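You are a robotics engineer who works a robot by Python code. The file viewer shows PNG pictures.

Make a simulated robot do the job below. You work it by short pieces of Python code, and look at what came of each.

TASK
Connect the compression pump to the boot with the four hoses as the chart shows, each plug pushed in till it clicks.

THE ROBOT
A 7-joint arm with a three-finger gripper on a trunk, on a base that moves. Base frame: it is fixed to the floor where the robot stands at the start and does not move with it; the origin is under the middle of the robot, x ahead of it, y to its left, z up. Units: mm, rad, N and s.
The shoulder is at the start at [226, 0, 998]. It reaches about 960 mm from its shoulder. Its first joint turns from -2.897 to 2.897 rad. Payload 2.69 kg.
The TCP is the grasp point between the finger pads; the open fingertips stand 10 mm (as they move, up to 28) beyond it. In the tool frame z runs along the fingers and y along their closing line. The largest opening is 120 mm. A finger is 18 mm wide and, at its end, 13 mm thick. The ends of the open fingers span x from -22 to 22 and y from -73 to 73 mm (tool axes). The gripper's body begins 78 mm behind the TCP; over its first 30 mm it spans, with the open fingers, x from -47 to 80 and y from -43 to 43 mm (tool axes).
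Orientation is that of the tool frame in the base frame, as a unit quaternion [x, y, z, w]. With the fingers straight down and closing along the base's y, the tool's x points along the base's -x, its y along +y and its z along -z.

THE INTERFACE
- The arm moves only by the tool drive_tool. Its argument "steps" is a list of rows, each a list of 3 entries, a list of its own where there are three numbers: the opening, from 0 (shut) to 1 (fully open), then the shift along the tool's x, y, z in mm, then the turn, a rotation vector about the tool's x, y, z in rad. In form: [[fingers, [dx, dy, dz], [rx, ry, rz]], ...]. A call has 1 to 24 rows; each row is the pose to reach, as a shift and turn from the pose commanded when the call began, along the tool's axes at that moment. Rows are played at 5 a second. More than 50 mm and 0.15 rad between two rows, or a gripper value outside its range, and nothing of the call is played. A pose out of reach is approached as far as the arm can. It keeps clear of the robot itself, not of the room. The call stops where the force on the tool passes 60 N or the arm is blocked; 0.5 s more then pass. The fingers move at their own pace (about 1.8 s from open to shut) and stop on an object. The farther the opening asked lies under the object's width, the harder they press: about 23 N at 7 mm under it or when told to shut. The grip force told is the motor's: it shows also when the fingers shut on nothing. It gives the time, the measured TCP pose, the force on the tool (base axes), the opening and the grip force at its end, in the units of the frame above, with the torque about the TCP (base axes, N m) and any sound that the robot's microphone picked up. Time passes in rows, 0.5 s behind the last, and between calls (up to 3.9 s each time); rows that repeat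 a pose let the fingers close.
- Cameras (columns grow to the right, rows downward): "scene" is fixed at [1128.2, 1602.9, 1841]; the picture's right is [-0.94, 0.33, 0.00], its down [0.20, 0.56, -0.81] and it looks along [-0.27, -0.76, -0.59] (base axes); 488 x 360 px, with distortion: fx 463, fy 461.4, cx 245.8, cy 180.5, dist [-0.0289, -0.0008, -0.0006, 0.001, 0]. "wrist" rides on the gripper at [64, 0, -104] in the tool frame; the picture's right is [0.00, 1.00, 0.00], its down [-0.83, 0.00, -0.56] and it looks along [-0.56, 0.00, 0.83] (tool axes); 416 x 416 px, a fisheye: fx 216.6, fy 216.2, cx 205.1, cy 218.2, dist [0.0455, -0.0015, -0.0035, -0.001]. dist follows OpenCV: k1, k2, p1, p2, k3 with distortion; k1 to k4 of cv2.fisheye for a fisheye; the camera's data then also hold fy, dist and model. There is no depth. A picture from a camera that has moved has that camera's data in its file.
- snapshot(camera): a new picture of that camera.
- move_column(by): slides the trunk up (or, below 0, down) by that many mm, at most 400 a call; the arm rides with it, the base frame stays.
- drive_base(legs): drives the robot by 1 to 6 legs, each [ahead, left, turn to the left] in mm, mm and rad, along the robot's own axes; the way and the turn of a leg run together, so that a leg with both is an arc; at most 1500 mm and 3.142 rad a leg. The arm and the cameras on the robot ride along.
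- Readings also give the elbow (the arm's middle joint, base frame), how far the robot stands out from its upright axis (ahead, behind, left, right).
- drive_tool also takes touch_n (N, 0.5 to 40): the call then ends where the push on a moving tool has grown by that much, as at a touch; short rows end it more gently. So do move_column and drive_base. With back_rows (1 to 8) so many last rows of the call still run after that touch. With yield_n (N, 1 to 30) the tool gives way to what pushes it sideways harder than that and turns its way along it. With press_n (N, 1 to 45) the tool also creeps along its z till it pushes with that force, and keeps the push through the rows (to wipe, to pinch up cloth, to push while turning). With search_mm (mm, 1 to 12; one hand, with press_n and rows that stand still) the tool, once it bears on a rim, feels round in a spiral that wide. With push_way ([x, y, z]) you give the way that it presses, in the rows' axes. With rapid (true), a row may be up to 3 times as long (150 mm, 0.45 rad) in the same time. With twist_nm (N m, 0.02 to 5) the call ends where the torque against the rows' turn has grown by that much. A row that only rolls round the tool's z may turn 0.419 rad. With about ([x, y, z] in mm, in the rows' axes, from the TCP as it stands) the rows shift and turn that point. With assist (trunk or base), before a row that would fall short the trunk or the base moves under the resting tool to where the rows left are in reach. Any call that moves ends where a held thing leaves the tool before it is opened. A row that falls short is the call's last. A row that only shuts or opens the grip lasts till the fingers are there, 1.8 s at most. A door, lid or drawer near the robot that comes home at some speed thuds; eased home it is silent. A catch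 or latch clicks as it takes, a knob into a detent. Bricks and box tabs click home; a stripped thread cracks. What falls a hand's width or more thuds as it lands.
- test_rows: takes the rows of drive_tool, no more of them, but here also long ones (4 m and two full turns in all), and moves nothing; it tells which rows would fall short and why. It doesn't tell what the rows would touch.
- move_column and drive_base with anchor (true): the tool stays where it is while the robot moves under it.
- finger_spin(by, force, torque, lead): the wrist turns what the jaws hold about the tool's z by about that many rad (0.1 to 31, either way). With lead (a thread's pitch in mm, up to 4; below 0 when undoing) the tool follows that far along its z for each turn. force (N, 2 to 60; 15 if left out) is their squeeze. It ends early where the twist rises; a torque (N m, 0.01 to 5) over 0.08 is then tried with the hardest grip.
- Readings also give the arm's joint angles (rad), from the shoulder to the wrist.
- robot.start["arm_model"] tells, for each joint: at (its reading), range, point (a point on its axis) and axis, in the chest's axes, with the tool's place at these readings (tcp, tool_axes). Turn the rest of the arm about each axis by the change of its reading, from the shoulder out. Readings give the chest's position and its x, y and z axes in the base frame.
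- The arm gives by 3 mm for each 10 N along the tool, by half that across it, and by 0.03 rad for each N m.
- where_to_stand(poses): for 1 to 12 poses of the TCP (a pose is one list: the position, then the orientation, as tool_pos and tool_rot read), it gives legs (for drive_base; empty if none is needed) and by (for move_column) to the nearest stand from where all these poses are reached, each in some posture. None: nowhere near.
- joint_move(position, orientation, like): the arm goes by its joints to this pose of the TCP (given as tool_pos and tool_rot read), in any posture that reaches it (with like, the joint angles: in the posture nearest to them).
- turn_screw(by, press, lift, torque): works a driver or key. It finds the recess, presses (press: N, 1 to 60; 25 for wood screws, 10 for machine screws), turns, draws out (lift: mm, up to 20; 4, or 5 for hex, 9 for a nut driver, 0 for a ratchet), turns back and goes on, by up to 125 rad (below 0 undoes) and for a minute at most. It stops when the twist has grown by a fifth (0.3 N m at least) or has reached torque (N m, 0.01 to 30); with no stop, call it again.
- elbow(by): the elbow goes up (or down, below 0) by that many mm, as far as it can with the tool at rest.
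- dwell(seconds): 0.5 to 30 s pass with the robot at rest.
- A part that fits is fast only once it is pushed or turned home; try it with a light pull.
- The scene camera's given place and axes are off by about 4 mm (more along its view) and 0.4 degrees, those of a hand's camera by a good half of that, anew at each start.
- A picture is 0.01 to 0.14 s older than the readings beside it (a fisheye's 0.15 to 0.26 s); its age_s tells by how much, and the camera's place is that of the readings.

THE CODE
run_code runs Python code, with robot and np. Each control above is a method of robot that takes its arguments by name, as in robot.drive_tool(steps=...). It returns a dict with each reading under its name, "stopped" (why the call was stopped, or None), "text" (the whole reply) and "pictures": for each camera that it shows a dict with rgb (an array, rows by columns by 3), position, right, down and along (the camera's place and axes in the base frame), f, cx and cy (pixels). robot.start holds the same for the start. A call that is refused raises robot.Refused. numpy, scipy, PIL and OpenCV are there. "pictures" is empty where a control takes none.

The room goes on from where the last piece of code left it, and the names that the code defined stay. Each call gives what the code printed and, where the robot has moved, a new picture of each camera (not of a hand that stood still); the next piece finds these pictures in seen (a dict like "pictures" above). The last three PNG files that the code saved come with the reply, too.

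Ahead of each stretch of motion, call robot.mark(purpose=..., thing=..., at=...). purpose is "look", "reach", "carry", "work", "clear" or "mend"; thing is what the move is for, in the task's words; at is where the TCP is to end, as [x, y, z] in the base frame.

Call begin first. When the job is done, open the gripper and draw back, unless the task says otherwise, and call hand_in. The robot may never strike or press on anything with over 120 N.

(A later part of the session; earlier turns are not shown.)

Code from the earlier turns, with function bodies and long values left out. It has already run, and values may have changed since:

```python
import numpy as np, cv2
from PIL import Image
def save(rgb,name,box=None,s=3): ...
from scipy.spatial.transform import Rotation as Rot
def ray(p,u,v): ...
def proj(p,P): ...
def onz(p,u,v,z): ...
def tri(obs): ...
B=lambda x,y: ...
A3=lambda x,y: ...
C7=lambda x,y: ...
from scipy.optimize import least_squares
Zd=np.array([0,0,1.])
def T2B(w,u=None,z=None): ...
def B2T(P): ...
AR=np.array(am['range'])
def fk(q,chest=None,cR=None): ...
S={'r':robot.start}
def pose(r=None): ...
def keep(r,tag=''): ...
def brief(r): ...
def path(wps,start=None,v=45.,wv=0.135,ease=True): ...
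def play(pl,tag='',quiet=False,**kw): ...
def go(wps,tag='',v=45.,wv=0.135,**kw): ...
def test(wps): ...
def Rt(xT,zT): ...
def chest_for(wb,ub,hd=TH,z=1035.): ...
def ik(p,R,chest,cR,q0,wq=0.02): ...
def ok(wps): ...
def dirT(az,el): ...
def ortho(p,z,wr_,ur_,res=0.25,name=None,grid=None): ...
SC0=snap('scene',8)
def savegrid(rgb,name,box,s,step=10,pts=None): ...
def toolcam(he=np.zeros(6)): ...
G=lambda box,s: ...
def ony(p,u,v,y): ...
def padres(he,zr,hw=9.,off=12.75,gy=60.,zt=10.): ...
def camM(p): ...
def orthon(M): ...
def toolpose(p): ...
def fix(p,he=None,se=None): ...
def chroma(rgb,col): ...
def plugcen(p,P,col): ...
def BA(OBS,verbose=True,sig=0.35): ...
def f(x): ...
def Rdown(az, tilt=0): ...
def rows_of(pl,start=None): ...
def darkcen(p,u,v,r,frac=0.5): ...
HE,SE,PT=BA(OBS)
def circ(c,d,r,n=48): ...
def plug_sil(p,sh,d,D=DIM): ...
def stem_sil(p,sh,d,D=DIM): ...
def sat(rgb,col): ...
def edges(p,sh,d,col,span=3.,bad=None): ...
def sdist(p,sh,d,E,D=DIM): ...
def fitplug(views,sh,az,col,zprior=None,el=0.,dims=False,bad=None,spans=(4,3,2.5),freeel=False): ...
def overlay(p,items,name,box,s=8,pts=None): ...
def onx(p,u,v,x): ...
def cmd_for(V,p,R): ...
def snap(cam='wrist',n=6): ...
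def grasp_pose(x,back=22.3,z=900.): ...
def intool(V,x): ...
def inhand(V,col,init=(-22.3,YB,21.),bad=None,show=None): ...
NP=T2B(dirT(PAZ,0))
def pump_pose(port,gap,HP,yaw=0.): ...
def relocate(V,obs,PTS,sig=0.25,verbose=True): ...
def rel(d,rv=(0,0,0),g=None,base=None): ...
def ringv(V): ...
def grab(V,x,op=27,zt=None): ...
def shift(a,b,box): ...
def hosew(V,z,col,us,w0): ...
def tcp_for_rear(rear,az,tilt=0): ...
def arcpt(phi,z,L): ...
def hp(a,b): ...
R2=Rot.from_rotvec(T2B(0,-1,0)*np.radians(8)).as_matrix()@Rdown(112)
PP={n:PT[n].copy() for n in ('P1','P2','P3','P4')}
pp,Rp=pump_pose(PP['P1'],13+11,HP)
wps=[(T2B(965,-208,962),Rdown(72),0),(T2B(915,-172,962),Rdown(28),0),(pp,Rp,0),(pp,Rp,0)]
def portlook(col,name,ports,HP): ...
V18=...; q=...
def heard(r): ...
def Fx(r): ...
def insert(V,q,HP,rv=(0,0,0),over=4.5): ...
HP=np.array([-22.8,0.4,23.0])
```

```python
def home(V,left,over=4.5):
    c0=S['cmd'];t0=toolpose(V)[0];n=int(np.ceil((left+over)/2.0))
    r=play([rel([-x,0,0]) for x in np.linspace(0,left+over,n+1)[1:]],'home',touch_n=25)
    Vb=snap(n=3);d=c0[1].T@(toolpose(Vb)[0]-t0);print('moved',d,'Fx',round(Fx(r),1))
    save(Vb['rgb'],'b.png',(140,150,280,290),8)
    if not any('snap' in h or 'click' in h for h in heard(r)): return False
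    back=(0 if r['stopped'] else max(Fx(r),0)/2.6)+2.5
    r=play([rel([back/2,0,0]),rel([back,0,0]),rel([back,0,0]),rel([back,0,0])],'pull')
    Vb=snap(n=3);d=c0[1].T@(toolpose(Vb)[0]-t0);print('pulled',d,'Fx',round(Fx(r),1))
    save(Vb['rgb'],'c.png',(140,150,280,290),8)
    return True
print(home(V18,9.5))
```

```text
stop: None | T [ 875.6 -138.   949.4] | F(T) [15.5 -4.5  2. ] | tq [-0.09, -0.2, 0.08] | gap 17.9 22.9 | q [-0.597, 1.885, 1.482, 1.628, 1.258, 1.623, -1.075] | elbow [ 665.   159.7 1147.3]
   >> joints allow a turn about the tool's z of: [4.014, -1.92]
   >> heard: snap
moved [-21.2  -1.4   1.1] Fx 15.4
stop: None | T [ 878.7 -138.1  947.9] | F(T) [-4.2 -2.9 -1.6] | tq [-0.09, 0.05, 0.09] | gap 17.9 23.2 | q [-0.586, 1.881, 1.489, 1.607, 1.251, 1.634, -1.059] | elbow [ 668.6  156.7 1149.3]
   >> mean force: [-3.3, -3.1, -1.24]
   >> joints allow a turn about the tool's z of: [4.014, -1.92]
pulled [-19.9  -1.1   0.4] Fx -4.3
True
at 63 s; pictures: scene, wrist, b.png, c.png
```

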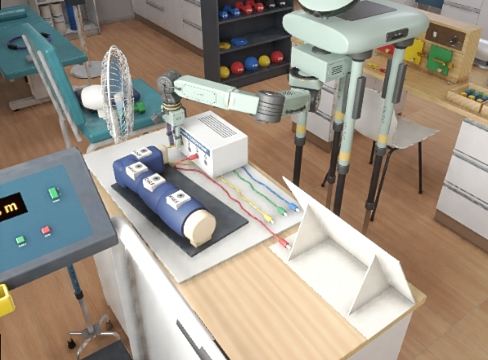

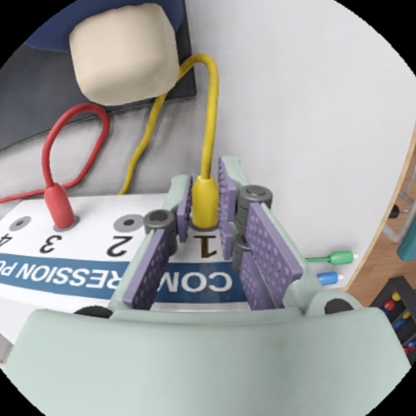

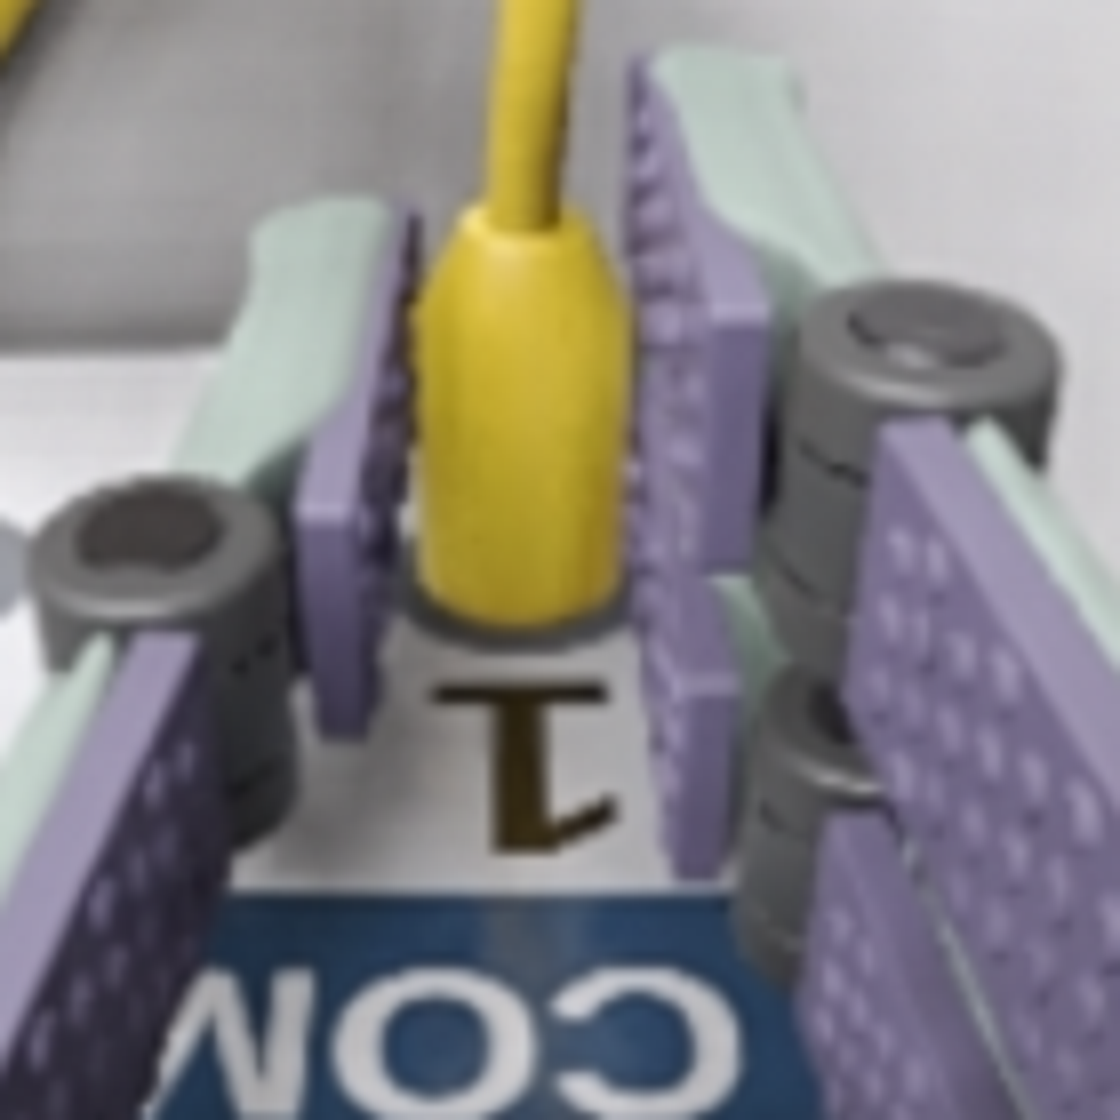

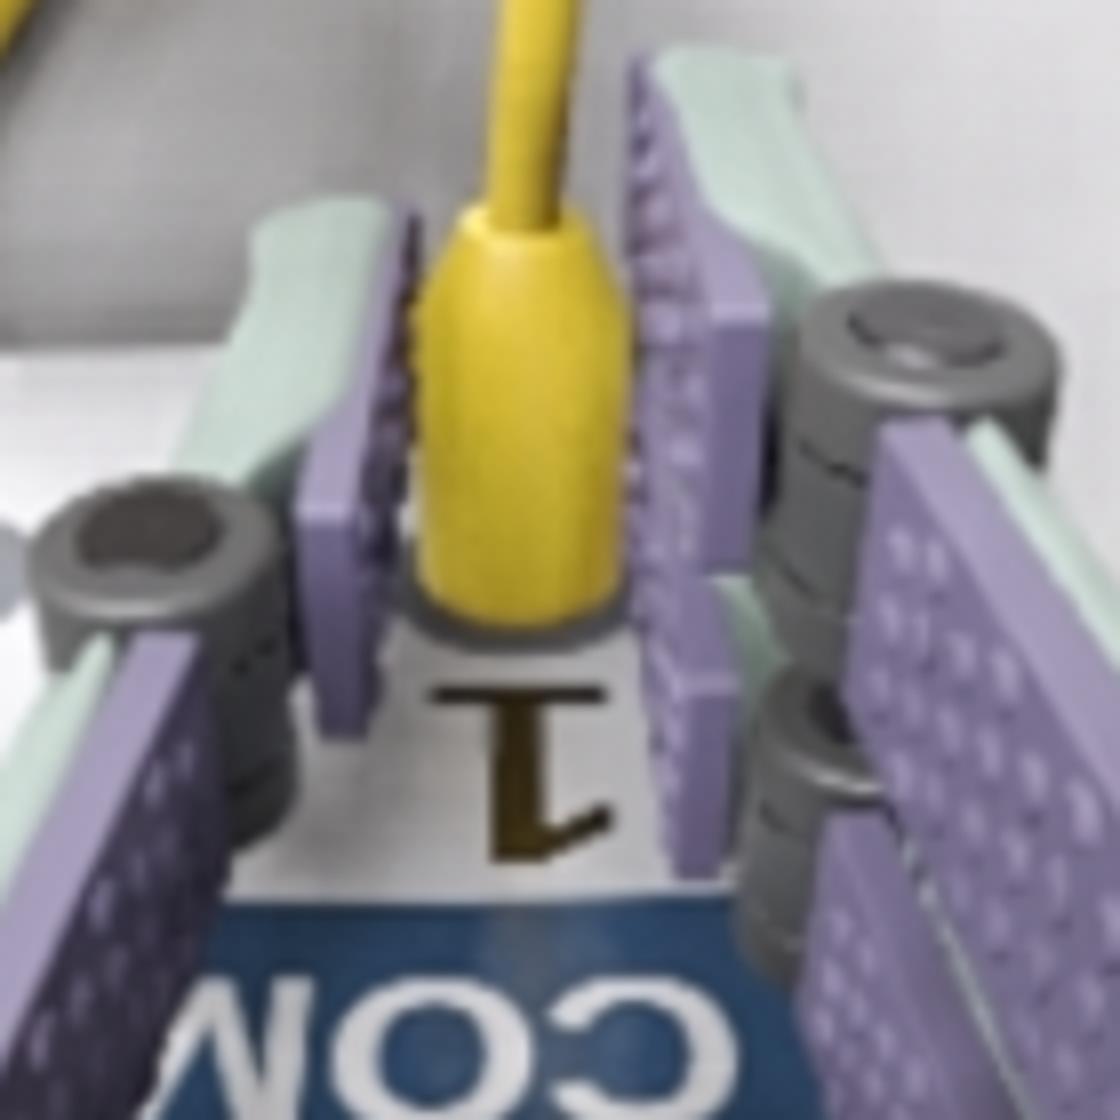

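```python
def Rhor(az,pitch=0):
    z=dirT(az,-pitch);return Rt([0,0,1],z)
def ik2(p,R,chest,cR,q0,q2=1.92):
    def f(q):
        pp,RR,_=fk(q,chest,cR)
        return np.r_[(pp-p),200*Rot.from_matrix(RR@R.T).as_rotvec(),20*(q[1]-q2),0.05*(q-q0)]
    s=least_squares(f,q0,max_nfev=80);return s.x,np.linalg.norm(s.fun[:6])
HP0=np.array([-22.,0.5,22.6])
def bootp(n,az,gap=0):
    R=Rhor(az);return B2T(PT[n]+Zd*gap-R@HP0),R
poses={'pick-blu':((722,-302,902),Rdown(92),-3),'pick-grn':((762,-308,902),Rdown(91),-3),
'port2':((897,-82,949),Rdown(1),-1),'port4':((897,30,949),Rdown(1),-1),
'pick+yel':((815,345,902),Rdown(-90),1),'pick+red':((850,400,902),Rdown(-90),1),
'FOOT-60':(*bootp('FOOT',-60),-1),'FOOT-50':(*bootp('FOOT',-50),-1),'ANKLE-40':(*bootp('ANKLE',-40),-1),'CALF-15':(*bootp('CALF',-15),-1),'KNEE0':(*bootp('KNEE',0),-1)}
np.set_printoptions(precision=2)
for wb,ub in ((138,0),(60,-30),(40,0),(60,-60)):
    ch,cR=chest_for(wb,ub,z=1033)
    print('stand',wb,ub)
    for n,(p,R,q7) in poses.items():
        qq=np.array([-0.6,1.9,1.5,1.5,1.3 if n[0] in 'p' else 2.6,1.6 if n[0]=='p' else 1.2,q7])
        q,e=ik2(T2B(p),R,ch,cR,qq)
        pts=fk(q,ch,cR)[2]
        print('  ',n,q,round(e,1),'margin',round(np.minimum(q-AR[:,0],AR[:,1]-q).min(),2),'elb',B2T(pts[3]).round(),'wr',B2T(pts[5]).round())
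np.set_printoptions(precision=1)
```

```text
stand 138 0
   pick-blu [-0.28  1.92  1.55  1.89  1.23  1.48 -3.21] 0.0 margin -0.2 elb [ 700.   59. 1157.] wr [ 722. -302. 1137.]
   pick-grn [-0.25  1.92  1.59  1.76  1.23  1.49 -3.08] 0.0 margin -0.08 elb [ 702.   48. 1155.] wr [ 762. -308. 1137.]
   port2 [-0.67  1.92  1.53  1.57  1.22  1.61 -0.93] 0.0 margin 0.24 elb [ 651.  182. 1158.] wr [ 897.  -82. 1184.]
   port4 [-0.89  1.92  1.52  1.59  1.22  1.61 -0.73] 0.0 margin 0.24 elb [ 604.  241. 1158.] wr [ 897.   30. 1184.]
   pick+yel [-1.41  1.92  1.68  1.49  1.21  1.49  1.52] 0.0 margin 0.24 elb [ 454.  330. 1153.] wr [ 815.  345. 1137.]
   pick+red [-1.27  1.92  1.8   1.18  1.16  1.5   1.72] 0.0 margin 0.24 elb [ 498.  316. 1149.] wr [ 850.  400. 1137.]
   FOOT-60 [-0.96  1.92  2.01  1.59  2.2  -0.7  -0.88] 0.0 margin 0.24 elb [ 588.  263. 1142.] wr [ 900.  141. 1006.]
   FOOT-50 [-1.03  1.92  1.95  1.76  1.86 -0.5  -0.53] 0.0 margin 0.24 elb [ 570.  276. 1144.] wr [ 863.  115. 1006.]
   ANKLE-40 [-1.03  1.92  1.99  1.59  1.85 -0.49 -0.59] 0.0 margin 0.24 elb [ 569.  278. 1143.] wr [ 891.  174. 1013.]
   CALF-15 [-1.22  1.92  1.89  1.83  3.87  0.45 -2.62] 0.0 margin -1.0 elb [ 513.  310. 1146.] wr [ 826.  179. 1020.]
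   KNEE0 [-1.36  1.92  1.88  1.82  3.63  0.5  -2.41] 0.0 margin -0.77 elb [ 469.  327. 1146.] wr [ 799.  242. 1026.]
stand 60 -30
   pick-blu [-0.32  1.92  1.6   1.72  1.23  1.49 -2.98] 0.0 margin 0.02 elb [ 619.   44. 1155.] wr [ 722. -302. 1137.]
   pick-grn [-0.27  1.92  1.66  1.57  1.22  1.49 -2.86] 0.0 margin 0.14 elb [ 623.   26. 1153.] wr [ 762. -308. 1137.]
   port2 [-0.54  1.92  1.65  1.22  1.22  1.62 -0.69] 0.0 margin 0.24 elb [ 595.  115. 1154.] wr [ 897.  -82. 1184.]
   port4 [-0.72  1.92  1.65  1.21  1.22  1.62 -0.5 ] 0.0 margin 0.24 elb [ 564.  168. 1154.] wr [ 897.   30. 1184.]
   pick+yel [-1.13  1.92  1.86  1.07  1.13  1.5   1.7 ] 0.0 margin 0.24 elb [ 462.  265. 1147.] wr [ 815.  345. 1137.]
   pick+red [-0.79  1.92  2.55  0.48  0.55  1.51  2.1 ] 0.0 margin 0.01 elb [ 547.  203. 1129.] wr [ 850.  400. 1137.]
   FOOT-60 [-0.72  1.92  2.24  1.18  2.16 -0.93 -1.03] 0.0 margin 0.24 elb [ 564.  178. 1136.] wr [ 900.  141. 1006.]
   FOOT-50 [-0.84  1.92  2.1   1.41  2.03 -0.65 -0.82] 0.0 margin 0.24 elb [ 539.  206. 1139.] wr [ 863.  115. 1006.]
   ANKLE-40 [-0.78  1.92  2.22  1.18  1.96 -0.67 -0.89] 0.0 margin 0.24 elb [ 551.  194. 1136.] wr [ 891.  174. 1013.]
   CALF-15 [-1.03  1.92  2.02  1.49  4.2   0.39 -3.06] 0.0 margin -1.34 elb [ 492.  247. 1142.] wr [ 826.  179. 1020.]
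   KNEE0 [-1.15  1.92  2.    1.48  3.84  0.41 -2.72] 0.0 margin -0.98 elb [ 458.  270. 1142.] wr [ 799.  242. 1026.]
stand 40 0
   pick-blu [-0.22  1.92  1.65  1.58  1.22  1.49 -2.94] 0.0 margin 0.06 elb [ 606.   40. 1154.] wr [ 722. -302. 1137.]
   pick-grn [-0.16  1.92  1.71  1.42  1.2   1.5  -2.81] 0.0 margin 0.19 elb [ 608.   19. 1152.] wr [ 762. -308. 1137.]
   port2 [-0.42  1.92  1.7   1.08  1.2   1.63 -0.66] 0.0 margin 0.24 elb [ 591.  108. 1152.] wr [ 897.  -82. 1184.]
   port4 [-0.62  1.92  1.69  1.11  1.21  1.63 -0.5 ] 0.0 margin 0.24 elb [ 564.  168. 1152.] wr [ 897.   30. 1184.]
   pick+yel [-1.08  1.92  1.86  1.07  1.13  1.5   1.65] 0.0 margin 0.24 elb [ 458.  285. 1147.] wr [ 815.  345. 1137.]
   pick+red [-0.76  1.92  2.47  0.51  0.62  1.51  2.02] 0.0 margin 0.09 elb [ 534.  223. 1130.] wr [ 850.  400. 1137.]
   FOOT-60 [-0.62  1.92  2.31  1.11  2.09 -0.93 -1.03] 0.0 margin 0.24 elb [ 564.  180. 1134.] wr [ 900.  141. 1006.]
   FOOT-50 [-0.74  1.92  2.13  1.34  1.97 -0.64 -0.81] 0.0 margin 0.24 elb [ 541.  212. 1138.] wr [ 863.  115. 1006.]
   ANKLE-40 [-0.69  1.92  2.27  1.11  1.89 -0.67 -0.88] 0.0 margin 0.24 elb [ 551.  199. 1135.] wr [ 891.  174. 1013.]
   CALF-15 [-0.94  1.92  2.04  1.44  4.09  0.39 -2.97] 0.0 margin -1.23 elb [ 494.  260. 1141.] wr [ 826.  179. 1020.]
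   KNEE0 [-1.07  1.92  2.01  1.45  3.72  0.43 -2.62] 0.0 margin -0.86 elb [ 459.  286. 1142.] wr [ 799.  242. 1026.]
stand 60 -60
   pick-blu [-0.41  1.92  1.59  1.78  1.23  1.49 -2.96] 0.0 margin 0.04 elb [ 612.   42. 1156.] wr [ 722. -302. 1137.]
   pick-grn [-0.35  1.92  1.63  1.63  1.22  1.49 -2.84] 0.0 margin 0.16 elb [ 617.   23. 1154.] wr [ 762. -308. 1137.]
   port2 [-0.6   1.92  1.64  1.23  1.22  1.62 -0.64] 0.0 margin 0.24 elb [ 587.  102. 1154.] wr [ 897.  -82. 1184.]
   port4 [-0.76  1.92  1.66  1.19  1.22  1.62 -0.44] 0.0 margin 0.24 elb [ 557.  149. 1153.] wr [ 897.   30. 1184.]
   pick+yel [-1.1   1.92  1.93  0.94  1.08  1.5   1.81] 0.0 margin 0.24 elb [ 472.  230. 1145.] wr [ 815.  345. 1137.]
   pick+red [-0.74  1.81  2.64  0.22  0.49  1.59  2.21] 7.2 margin -0.08 elb [ 563.  168. 1088.] wr [ 841.  393. 1137.]
   FOOT-60 [-0.73  1.92  2.29  1.13  2.17 -1.   -1.06] 0.0 margin 0.24 elb [ 562.  152. 1134.] wr [ 900.  141. 1006.]
   FOOT-50 [-0.86  1.92  2.12  1.37  2.08 -0.7  -0.88] 0.0 margin 0.24 elb [ 533.  183. 1139.] wr [ 863.  115. 1006.]
   ANKLE-40 [-0.79  1.92  2.27  1.11  1.98 -0.74 -0.95] 0.0 margin 0.24 elb [ 550.  166. 1135.] wr [ 891.  174. 1013.]
   CALF-15 [-1.04  1.92  2.04  1.43  4.39  0.39 -3.25] 0.0 margin -1.53 elb [ 487.  221. 1141.] wr [ 826.  179. 1020.]
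   KNEE0 [-1.15  1.92  2.04  1.41  4.02  0.38 -2.92] 0.0 margin -1.16 elb [ 456.  241. 1141.] wr [ 799.  242. 1026.]
at 63 s; pictures: none, as the robot has not moved
```

```python
def release(back=-1.5):
    g=32/120
    return play([rel([back,0,0],g=g),rel([back,0,0],g=g)],'release',quiet=True)
robot.mark(purpose='clear',thing='yellow hose plug in port 1',at=(S['cmd'][0]+T2B(5,0,40)).tolist())
release();g=32/120
p,R=S['cmd']
wps=[(p+T2B(5,0,35),R,g),(T2B(895,-205,1005),Rdown(40),g),(T2B(838,-298,975),Rdown(88),g)]
if ok(wps):
    robot.mark(purpose='reach',thing='blue hose, plug for the pump',at=T2B(722,-302,902).tolist())
    r=go(wps,'to blue')
    r=keep(robot.drive_base(legs=[[-110,0,0]]));brief(r);S['cmd']=pose()
    print(B2T(r['robot x, y, heading'][:2]+[0]),r['robot x, y, heading'])
    wps=[(T2B(722,-302,943),Rdown(92),27/120)]*2
    if ok(wps):
        r=go(wps,'blu above',v=25)
        V19=snap();save(V19['rgb'],'a.png',None,3)
        x,ne,rms=fitplug([fix(V19)],T2B(722,-324.5,879),-88,'blu',zprior=879.1);print(x,ne,rms,intool(V19,x))
```

```text
test: every row is in reach
stop: None | T [ 837.  -296.1  972.5] | F(T) [-0.4 -0.4  0.1] | tq [-0.02, 0.02, -0.03] | gap 31.7 0.1 | q [-0.216, 1.976, 1.571, 1.461, 1.164, 1.618, -2.796] | elbow [ 694.9   34.  1179.9]
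   >> joints allow a turn about the tool's z of: [5.76, -0.175]
stop: None | T [ 729.5 -294.   972.6] | F(T) [0.1 0.2 0.6] | tq [0.01, -0.02, 0.02] | gap 31.7 0.0 | q [-0.216, 1.976, 1.571, 1.461, 1.164, 1.618, -2.794] | elbow [ 588.1   35.2 1178.1]
[34.6  0.5  0. ] [33.2, 9.9, 0.275]
test: every row is in reach
stop: None | T [ 723.5 -302.3  943.4] | F(T) [ 1.  -0.3  0.1] | tq [0.03, 0.02, 0.02] | gap 28.0 0.1 | q [-0.208, 1.955, 1.607, 1.506, 1.187, 1.56, -2.897] | elbow [ 593.5   32.9 1167.7]
   >> joints allow a turn about the tool's z of: [5.934, -0.175]
[ 725.  -323.   879.1  -87.7    0.     9.    25.     9.5] [122] 0.12380668465268711 (array([-19.6,   0.8,  65. ]), array([-1., -0., -0.]))
at 70 s; pictures: scene, wrist, a.png
```

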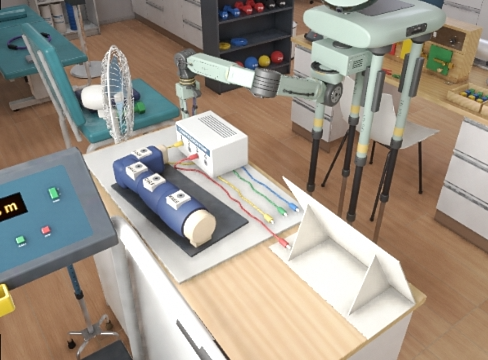

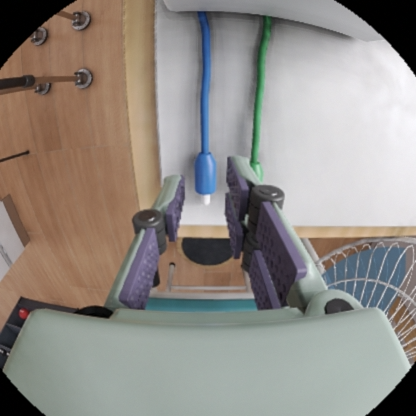

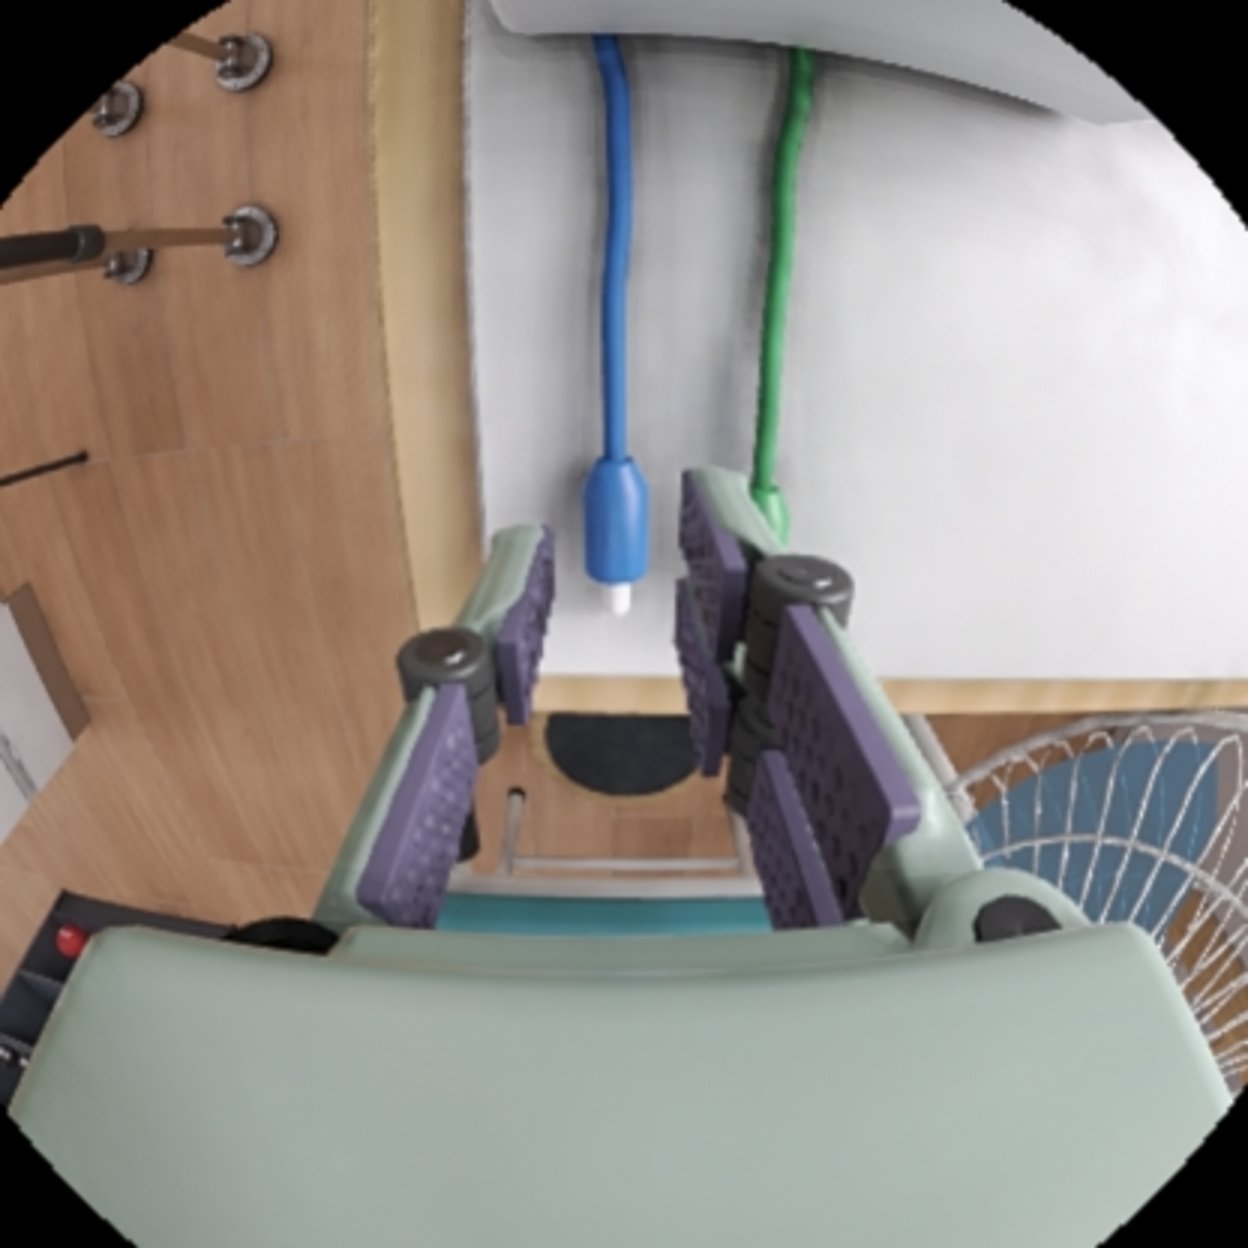

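```python
r=grab(V19,x,op=25)
V20=snap();H=inhand(V20,'blu',init=(-22,.5,22.6),show='b.png')
x2=fitplug([fix(V20)],T2B(725,-323,879),-88,'blu',zprior=879.1);print(x2,intool(V20,x2[0]))
```

```text
stop: None | T [ 723.  -299.   900.5] | F(T) [-0.5  0.5  1.6] | tq [0.0, 0.0, 0.01] | gap 17.7 22.6 | q [-0.222, 1.906, 1.656, 1.56, 1.234, 1.494, -2.916] | elbow [ 600.    38.1 1151. ]
   >> mean force: [-0.01, 0.0, 1.96]
   >> joints allow a turn about the tool's z of: [5.934, -0.175]
in hand [-24.85, 0.62, 22.72] yaw,pitch deg [-0.7, 2.0] 147 0.16
(array([ 723. , -324.8,  879.1,  -88.5,   -0. ,    9. ,   25. ,    9.5]), [150], 0.205698306870142) (array([-24. ,   0.6,  21. ]), array([-1., -0., -0.]))
at 73 s; pictures: scene, wrist, b.png
```

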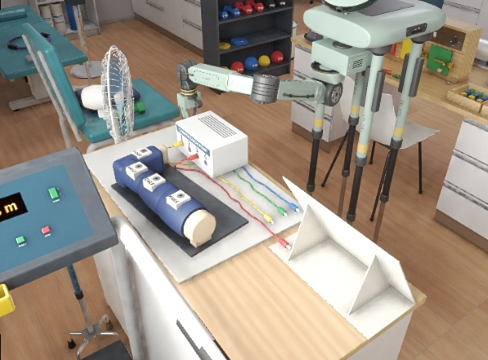

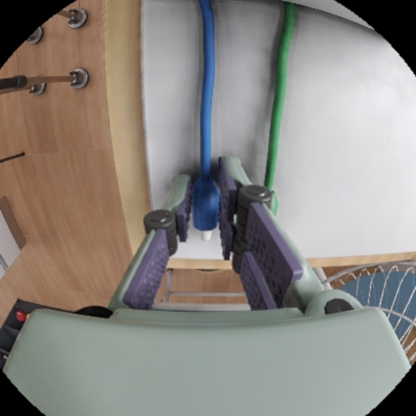

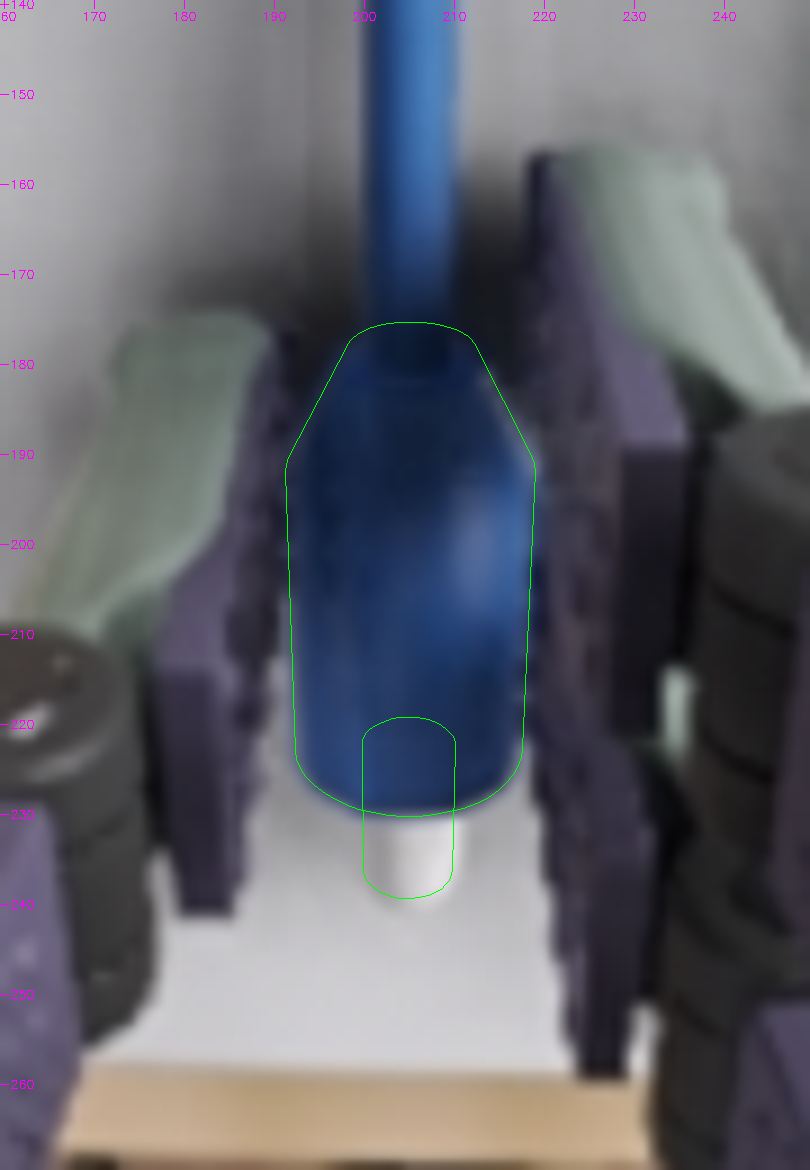

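```python
HP=np.array([-24.5,0.6,22.0])
def peelwp(rear,src,tilt=0,az=None):
    d=np.array(src,float)-np.array(rear,float)
    return tcp_for_rear(np.array(rear,float),np.degrees(np.arctan2(d[1],d[0])) if az is None else az,tilt)
Eb=np.array([719,-178,873.])
def arcb(E,phi,z,L):
    h=np.sqrt(L*L-(z-E[2])**2);f=np.radians(phi);return np.array([E[0]-h*np.sin(f),E[1]-h*np.cos(f),z])
wA=[peelwp(arcb(Eb,8,897,107),Eb,az=84),peelwp(arcb(Eb,30,910,106),Eb),peelwp(arcb(Eb,55,913,106),Eb)]
wB=[peelwp((612,-205,920),(715,-165,873)),peelwp((578,-120,948),(712,-125,873),5)]
wC=[peelwp((590,70,1015),(700,-50,873),15),peelwp((620,230,1075),(700,20,873),22),peelwp((650,345,1110),(700,68,873),25)]
for w in wA+wB+wC: print(B2T(w[0]))
if ok(wA+wB+wC):
    robot.mark(purpose='work',thing='blue hose, out from under the pump',at=wC[-1][0].tolist())
    r=go(wA,'blu arc',v=22)
    r=go(wB,'blu peel',v=6,touch_n=10)
    V21=snap();save(V21['rgb'],'a.png',None,3)
    save(snap('scene')['rgb'],'c.png',(120,70,320,270),6)
```

```text
[ 702.8 -291.1  919. ]
[ 663.8 -272.4  932. ]
[ 630.1 -239.5  935. ]
[ 602.5 -208.1  942. ]
[ 570.  -119.1  970.8]
[ 587.8   73.3 1038.8]
[ 620.2  231.2 1099.1]
[ 650.6  344.9 1134.2]
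test: would fall short: row 7, 8 (row 7: the arm would meet the robot's body; short by 119.0 mm and 0.279 rad; another posture of the arm reaches the last pose; with assist the robot looks for a place from which the rows are in reach)
at 73 s; pictures: scene, wrist
```

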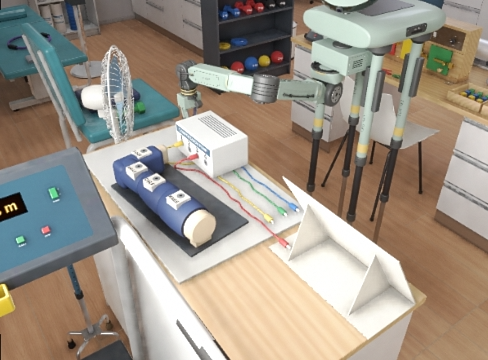

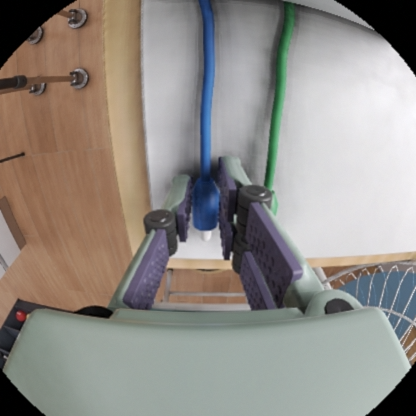

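```python
def wp_rear(rear,xaz,zaz,zt):
    z=dirT(zaz,-90+zt);R=Rt(dirT(xaz,0),z);return (T2B(rear)-R@(HP+np.array([34.5,0,0])),R,0)
cands={
'a':[wp_rear((595,70,1010),-50,60,10),wp_rear((630,230,1060),-72,70,25),wp_rear((660,350,1095),-82,70,30)],
'b':[wp_rear((600,80,1000),-50,30,10),wp_rear((640,245,1040),-74,45,20),wp_rear((660,370,1065),-82,55,25)],
'c':[wp_rear((600,90,985),-50,0,5),wp_rear((635,260,1015),-74,30,10),wp_rear((655,390,1035),-82,50,15)]}
back=[wp_rear((720,120,1130),-50,20,18),wp_rear((830,-50,1110),-15,0,10),wp_rear((905,-82,1000),0,0,0),wp_rear((908,-82,926),0.9,0,0)]
for k,c in cands.items():
    print(k);ok(wA+wB+c+back)
```

```text
a
test: every row is in reach
b
test: every row is in reach
c
test: every row is in reach
at 73 s; pictures: scene, wrist
```

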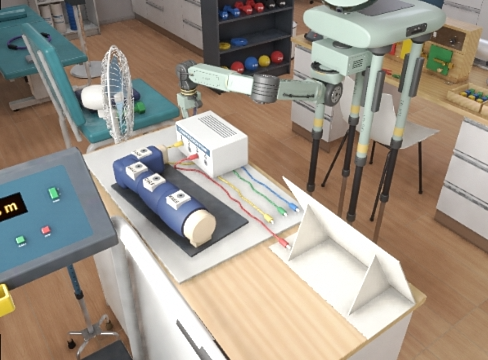

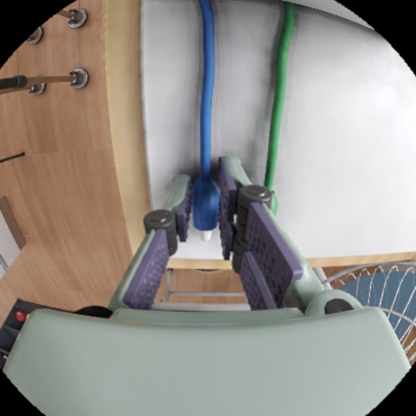

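```python
wC=cands['a']
robot.mark(purpose='work',thing='blue hose, out from under the pump',at=wC[-1][0].tolist())
r=go(wA,'blu arc',v=22)
r=go(wB,'blu peel',v=6,touch_n=10)
V21=snap();save(V21['rgb'],'a.png',None,3)
save(snap('scene')['rgb'],'c.png',(120,70,320,270),6)
```

```text
stop: None | T [ 630.2 -237.8  935.6] | F(T) [ 0.2 -0.7 -0.2] | tq [-0.0, 0.02, -0.03] | gap 17.7 23.3 | q [-0.456, 1.888, 1.428, 1.946, 1.22, 1.585, -2.128] | elbow [ 578.   116.3 1152.1]
   >> joints allow a turn about the tool's z of: [5.236, -0.873]
stop: None | T [ 572.4 -121.2  969.7] | F(T) [ 2.3  0.3 -1.3] | tq [0.0, 0.01, 0.01] | gap 17.7 23.2 | q [-0.81, 1.826, 1.197, 2.187, 1.058, 1.728, -1.429] | elbow [ 519.1  227.8 1139.9]
   >> joints allow a turn about the tool's z of: [4.538, -1.745]
at 82 s; pictures: scene, wrist, a.png, c.png
```

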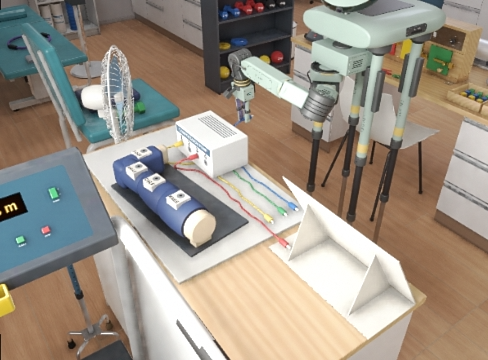

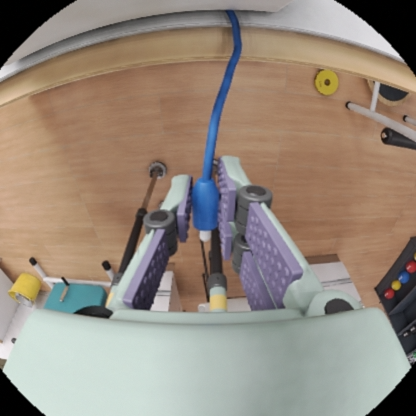

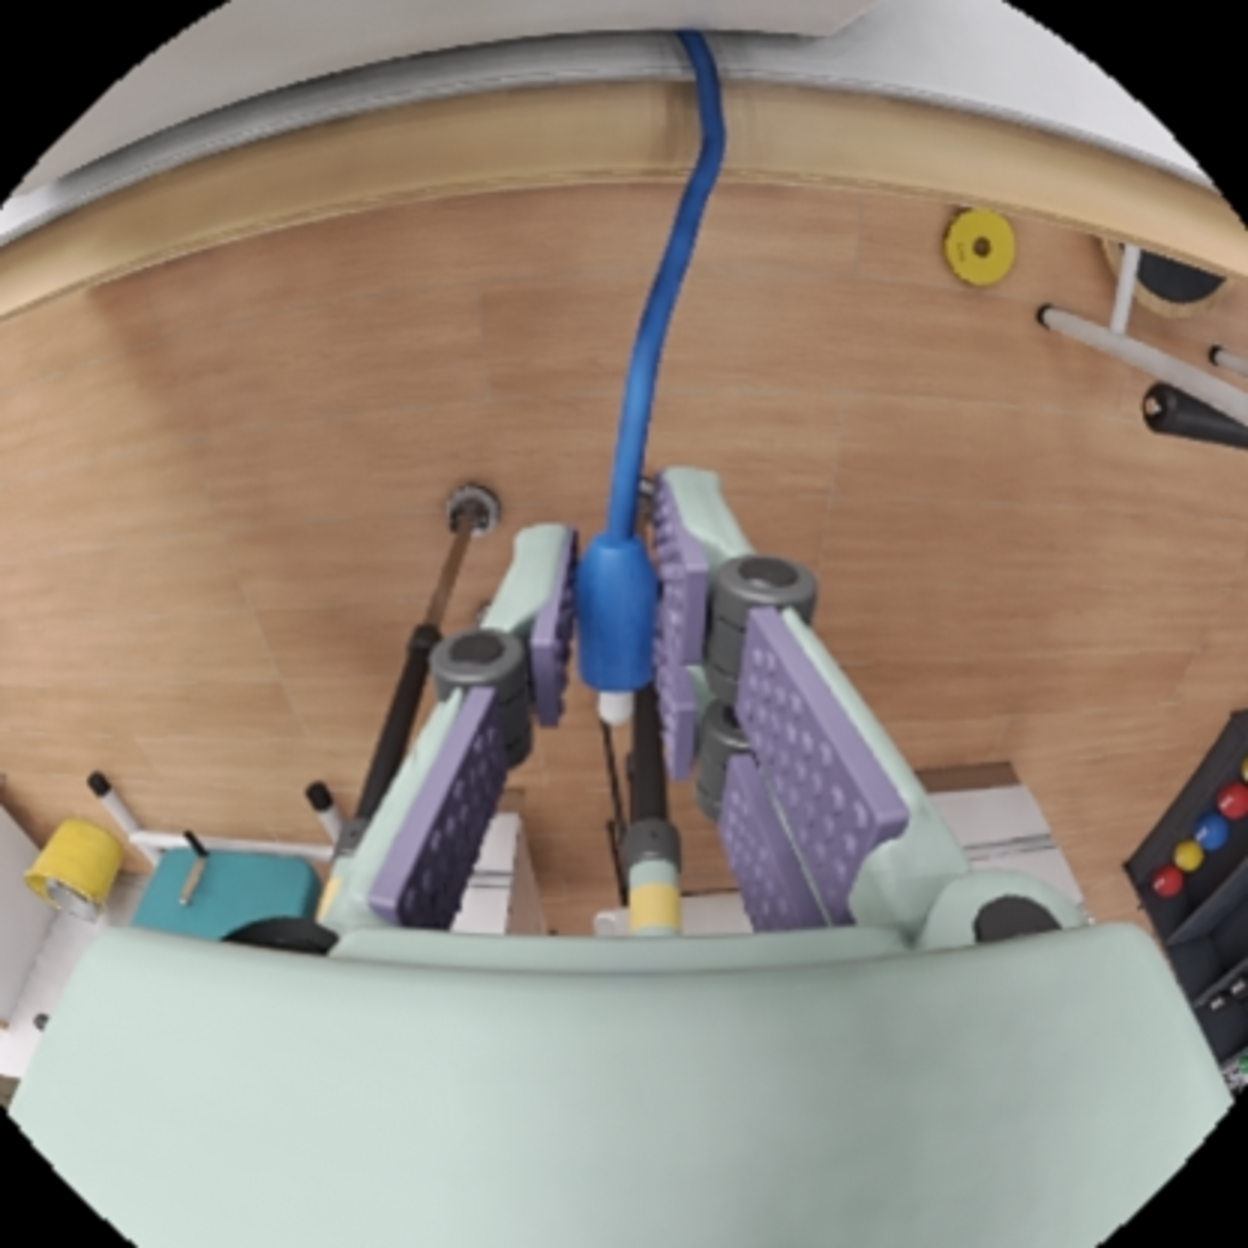

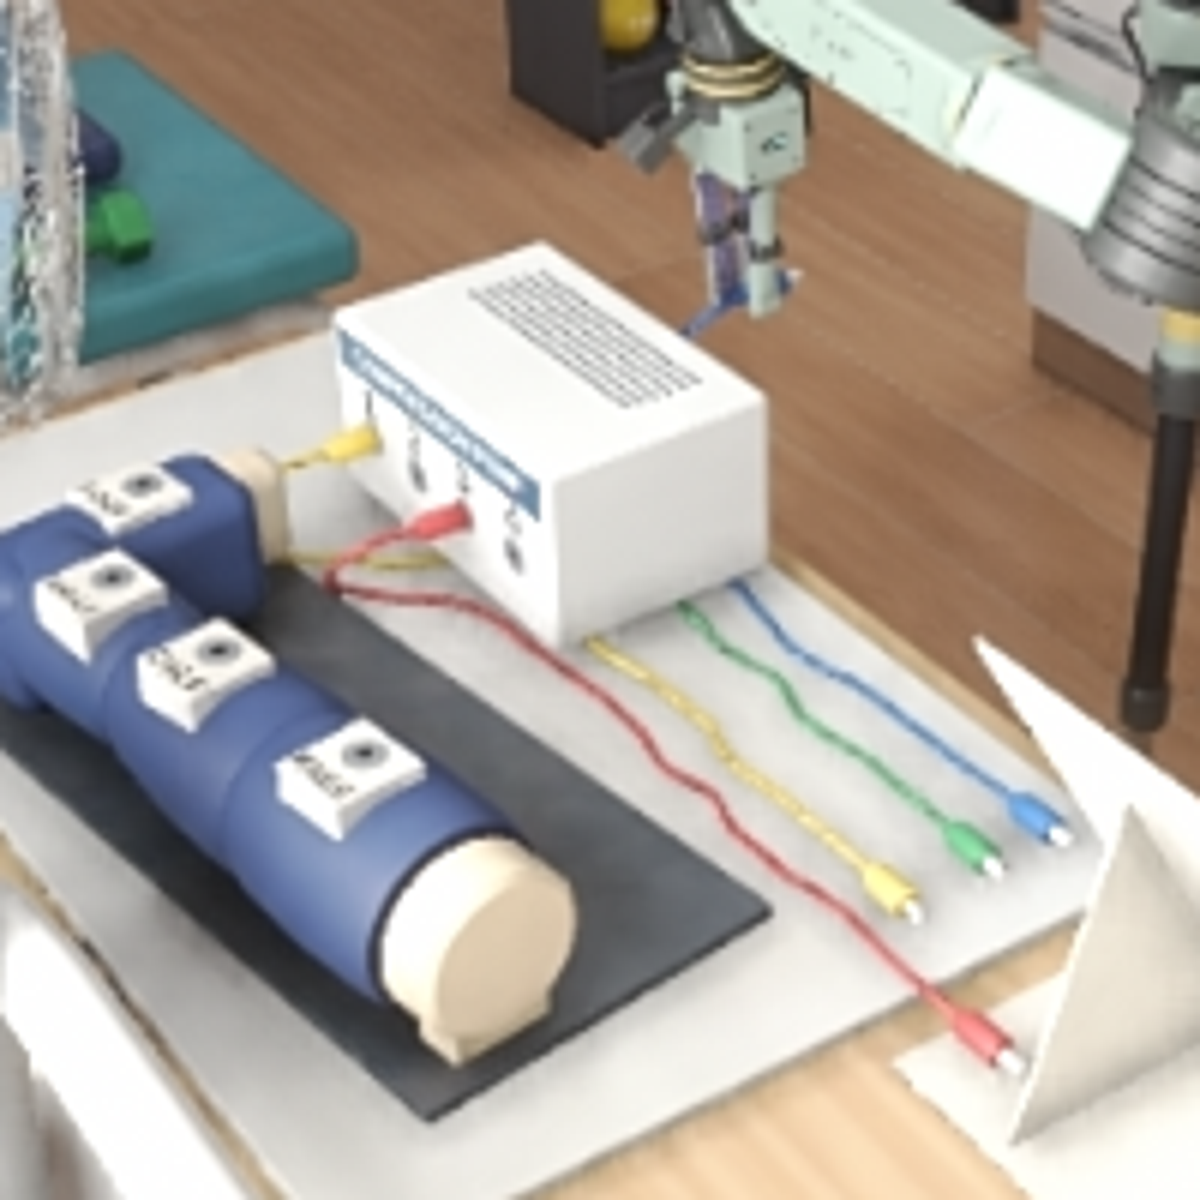

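```python
r=go(wC[:2],'blu peel2',v=17)
V22=snap();save(V22['rgb'],'a.png',None,3)
save(snap('scene')['rgb'],'c.png',(140,50,340,270),5)
```

```text
stop: None | T [ 623.6  227.6 1081.9] | F(T) [ 1.2 -3.1 -4. ] | tq [-0.05, -0.01, 0.0] | gap 18.0 22.7 | q [-1.529, 1.946, 1.051, 2.021, 1.433, 1.937, 0.681] | elbow [ 300.5  323.1 1186. ]
   >> joints allow a turn about the tool's z of: [2.269, -0.175]
at 87 s; pictures: scene, wrist, a.png, c.png
```

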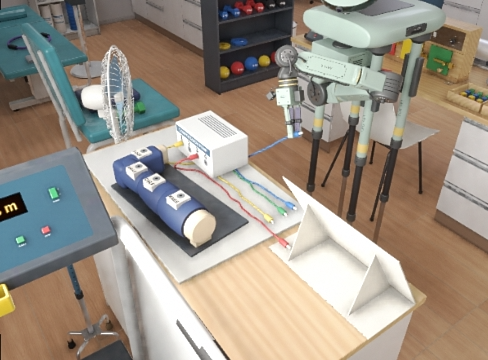

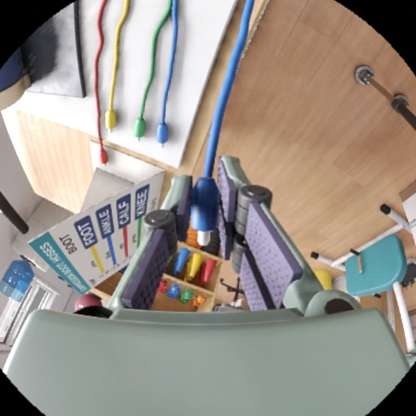

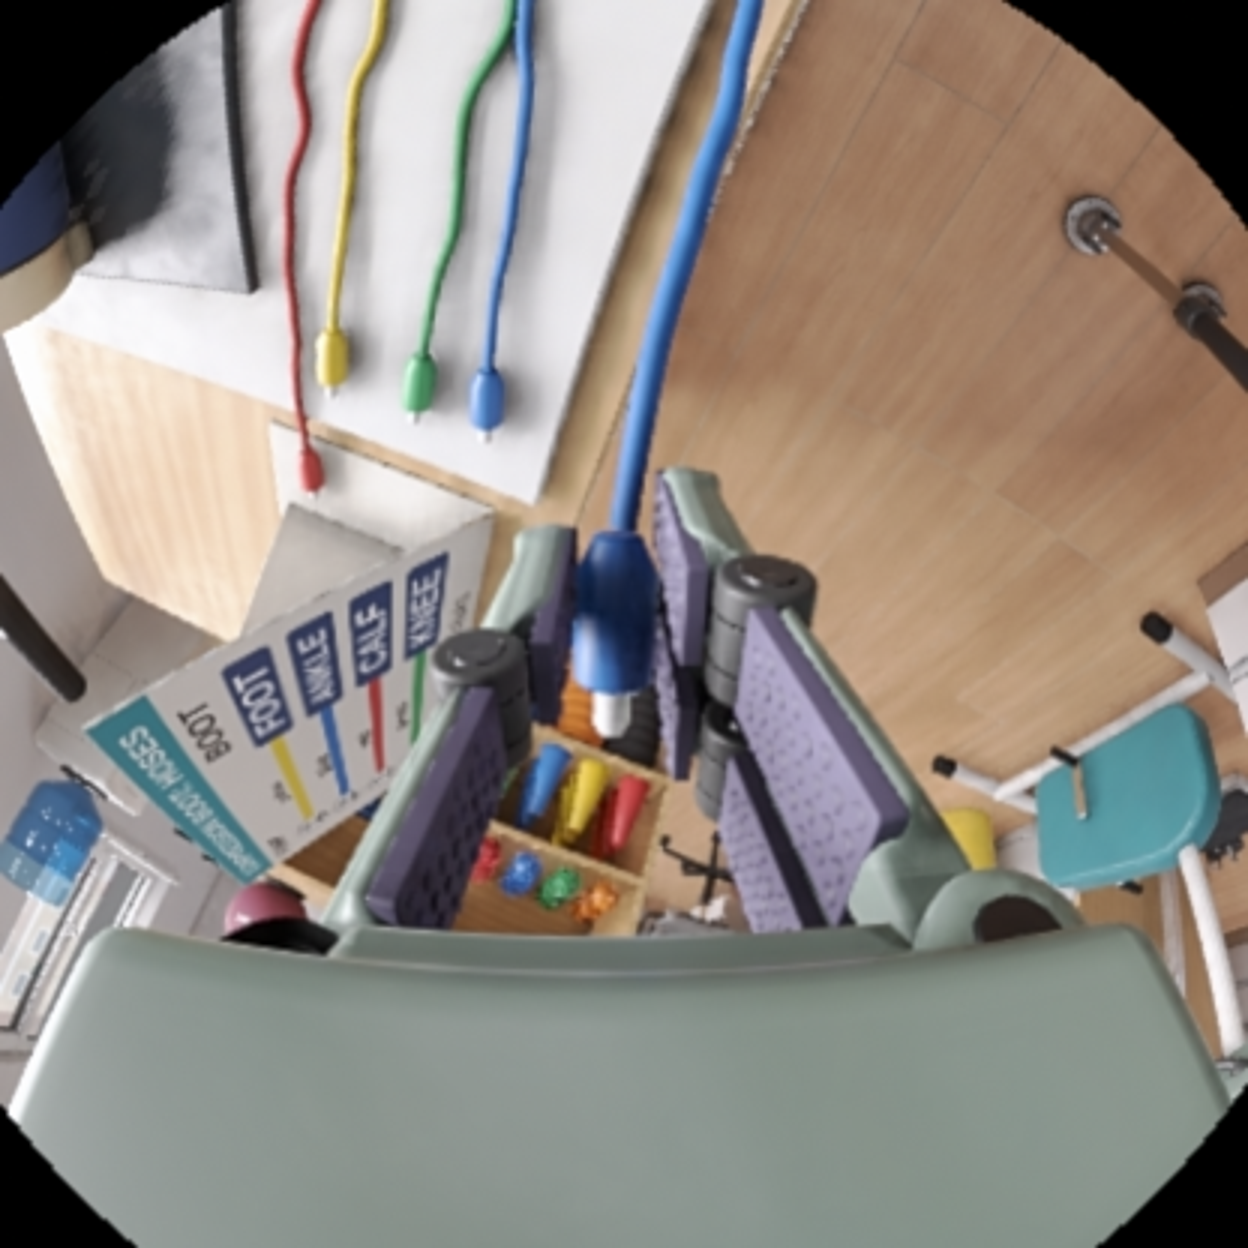

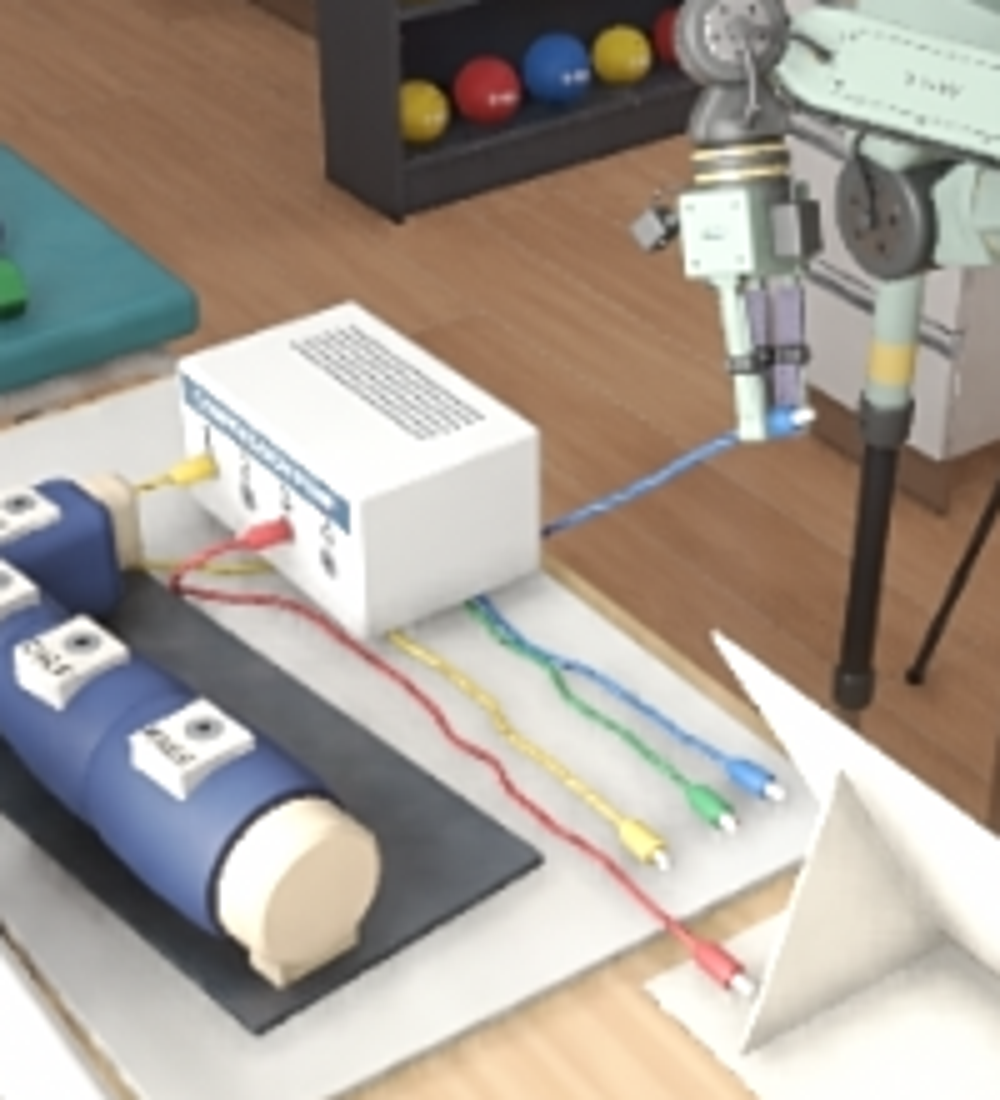

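```python
def inhand2(V,col,init,pitch0=0.,show=None,zs=3.):
    tc=dict(toolcam(HE),rgb=V['rgb']);x=np.r_[init,0,np.radians(pitch0)]
    dd=lambda x:np.array([-np.cos(x[3])*np.cos(x[4]),np.sin(x[3])*np.cos(x[4]),np.sin(x[4])])
    for sp in (4,3,2.5):
        E=edges(tc,x[:3],dd(x),col,sp)
        s=least_squares(lambda x:np.r_[sdist(tc,x[:3],dd(x),E)/0.3,(x[2]-init[2])/zs],x,loss='soft_l1');x=s.x
    print('in hand',np.round(x[:3],2).tolist(),'yaw,pitch deg',np.round(np.degrees(x[3:]),1).tolist(),len(E),round(float(np.sqrt(np.mean(s.fun[:-1]**2))*.3),2))
    im=overlay(V,[plug_sil(tc,x[:3],dd(x))[0],stem_sil(tc,x[:3],dd(x))],show,(175,160,235,260),9)
    return x[:3],dd(x),im
a=inhand2(V21,'blu',(-24.5,.6,22))[2];b=inhand2(V22,'blu',(-23,.6,17),-15)[2]
Image.fromarray(np.hstack([savegrid(V21['rgb'],None,(175,160,235,260),6),savegrid(V22['rgb'],None,(175,160,235,260),6)])).save('a.png')
Image.fromarray(np.hstack([a,b])).save('b.png')
p,R=pose();print(B2T(R[:,0])*100,R.T@np.array(r['contact_force']))
```

```text
in hand [-27.39, 0.45, 24.6] yaw,pitch deg [-0.6, -5.6] 146 0.24
in hand [-25.51, -0.18, 19.55] yaw,pitch deg [-2.5, -11.7] 104 0.23
[ 37.5 -87.  -31.9] [4.5 0.9 2.6]
at 87 s; pictures: a.png, b.png
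```

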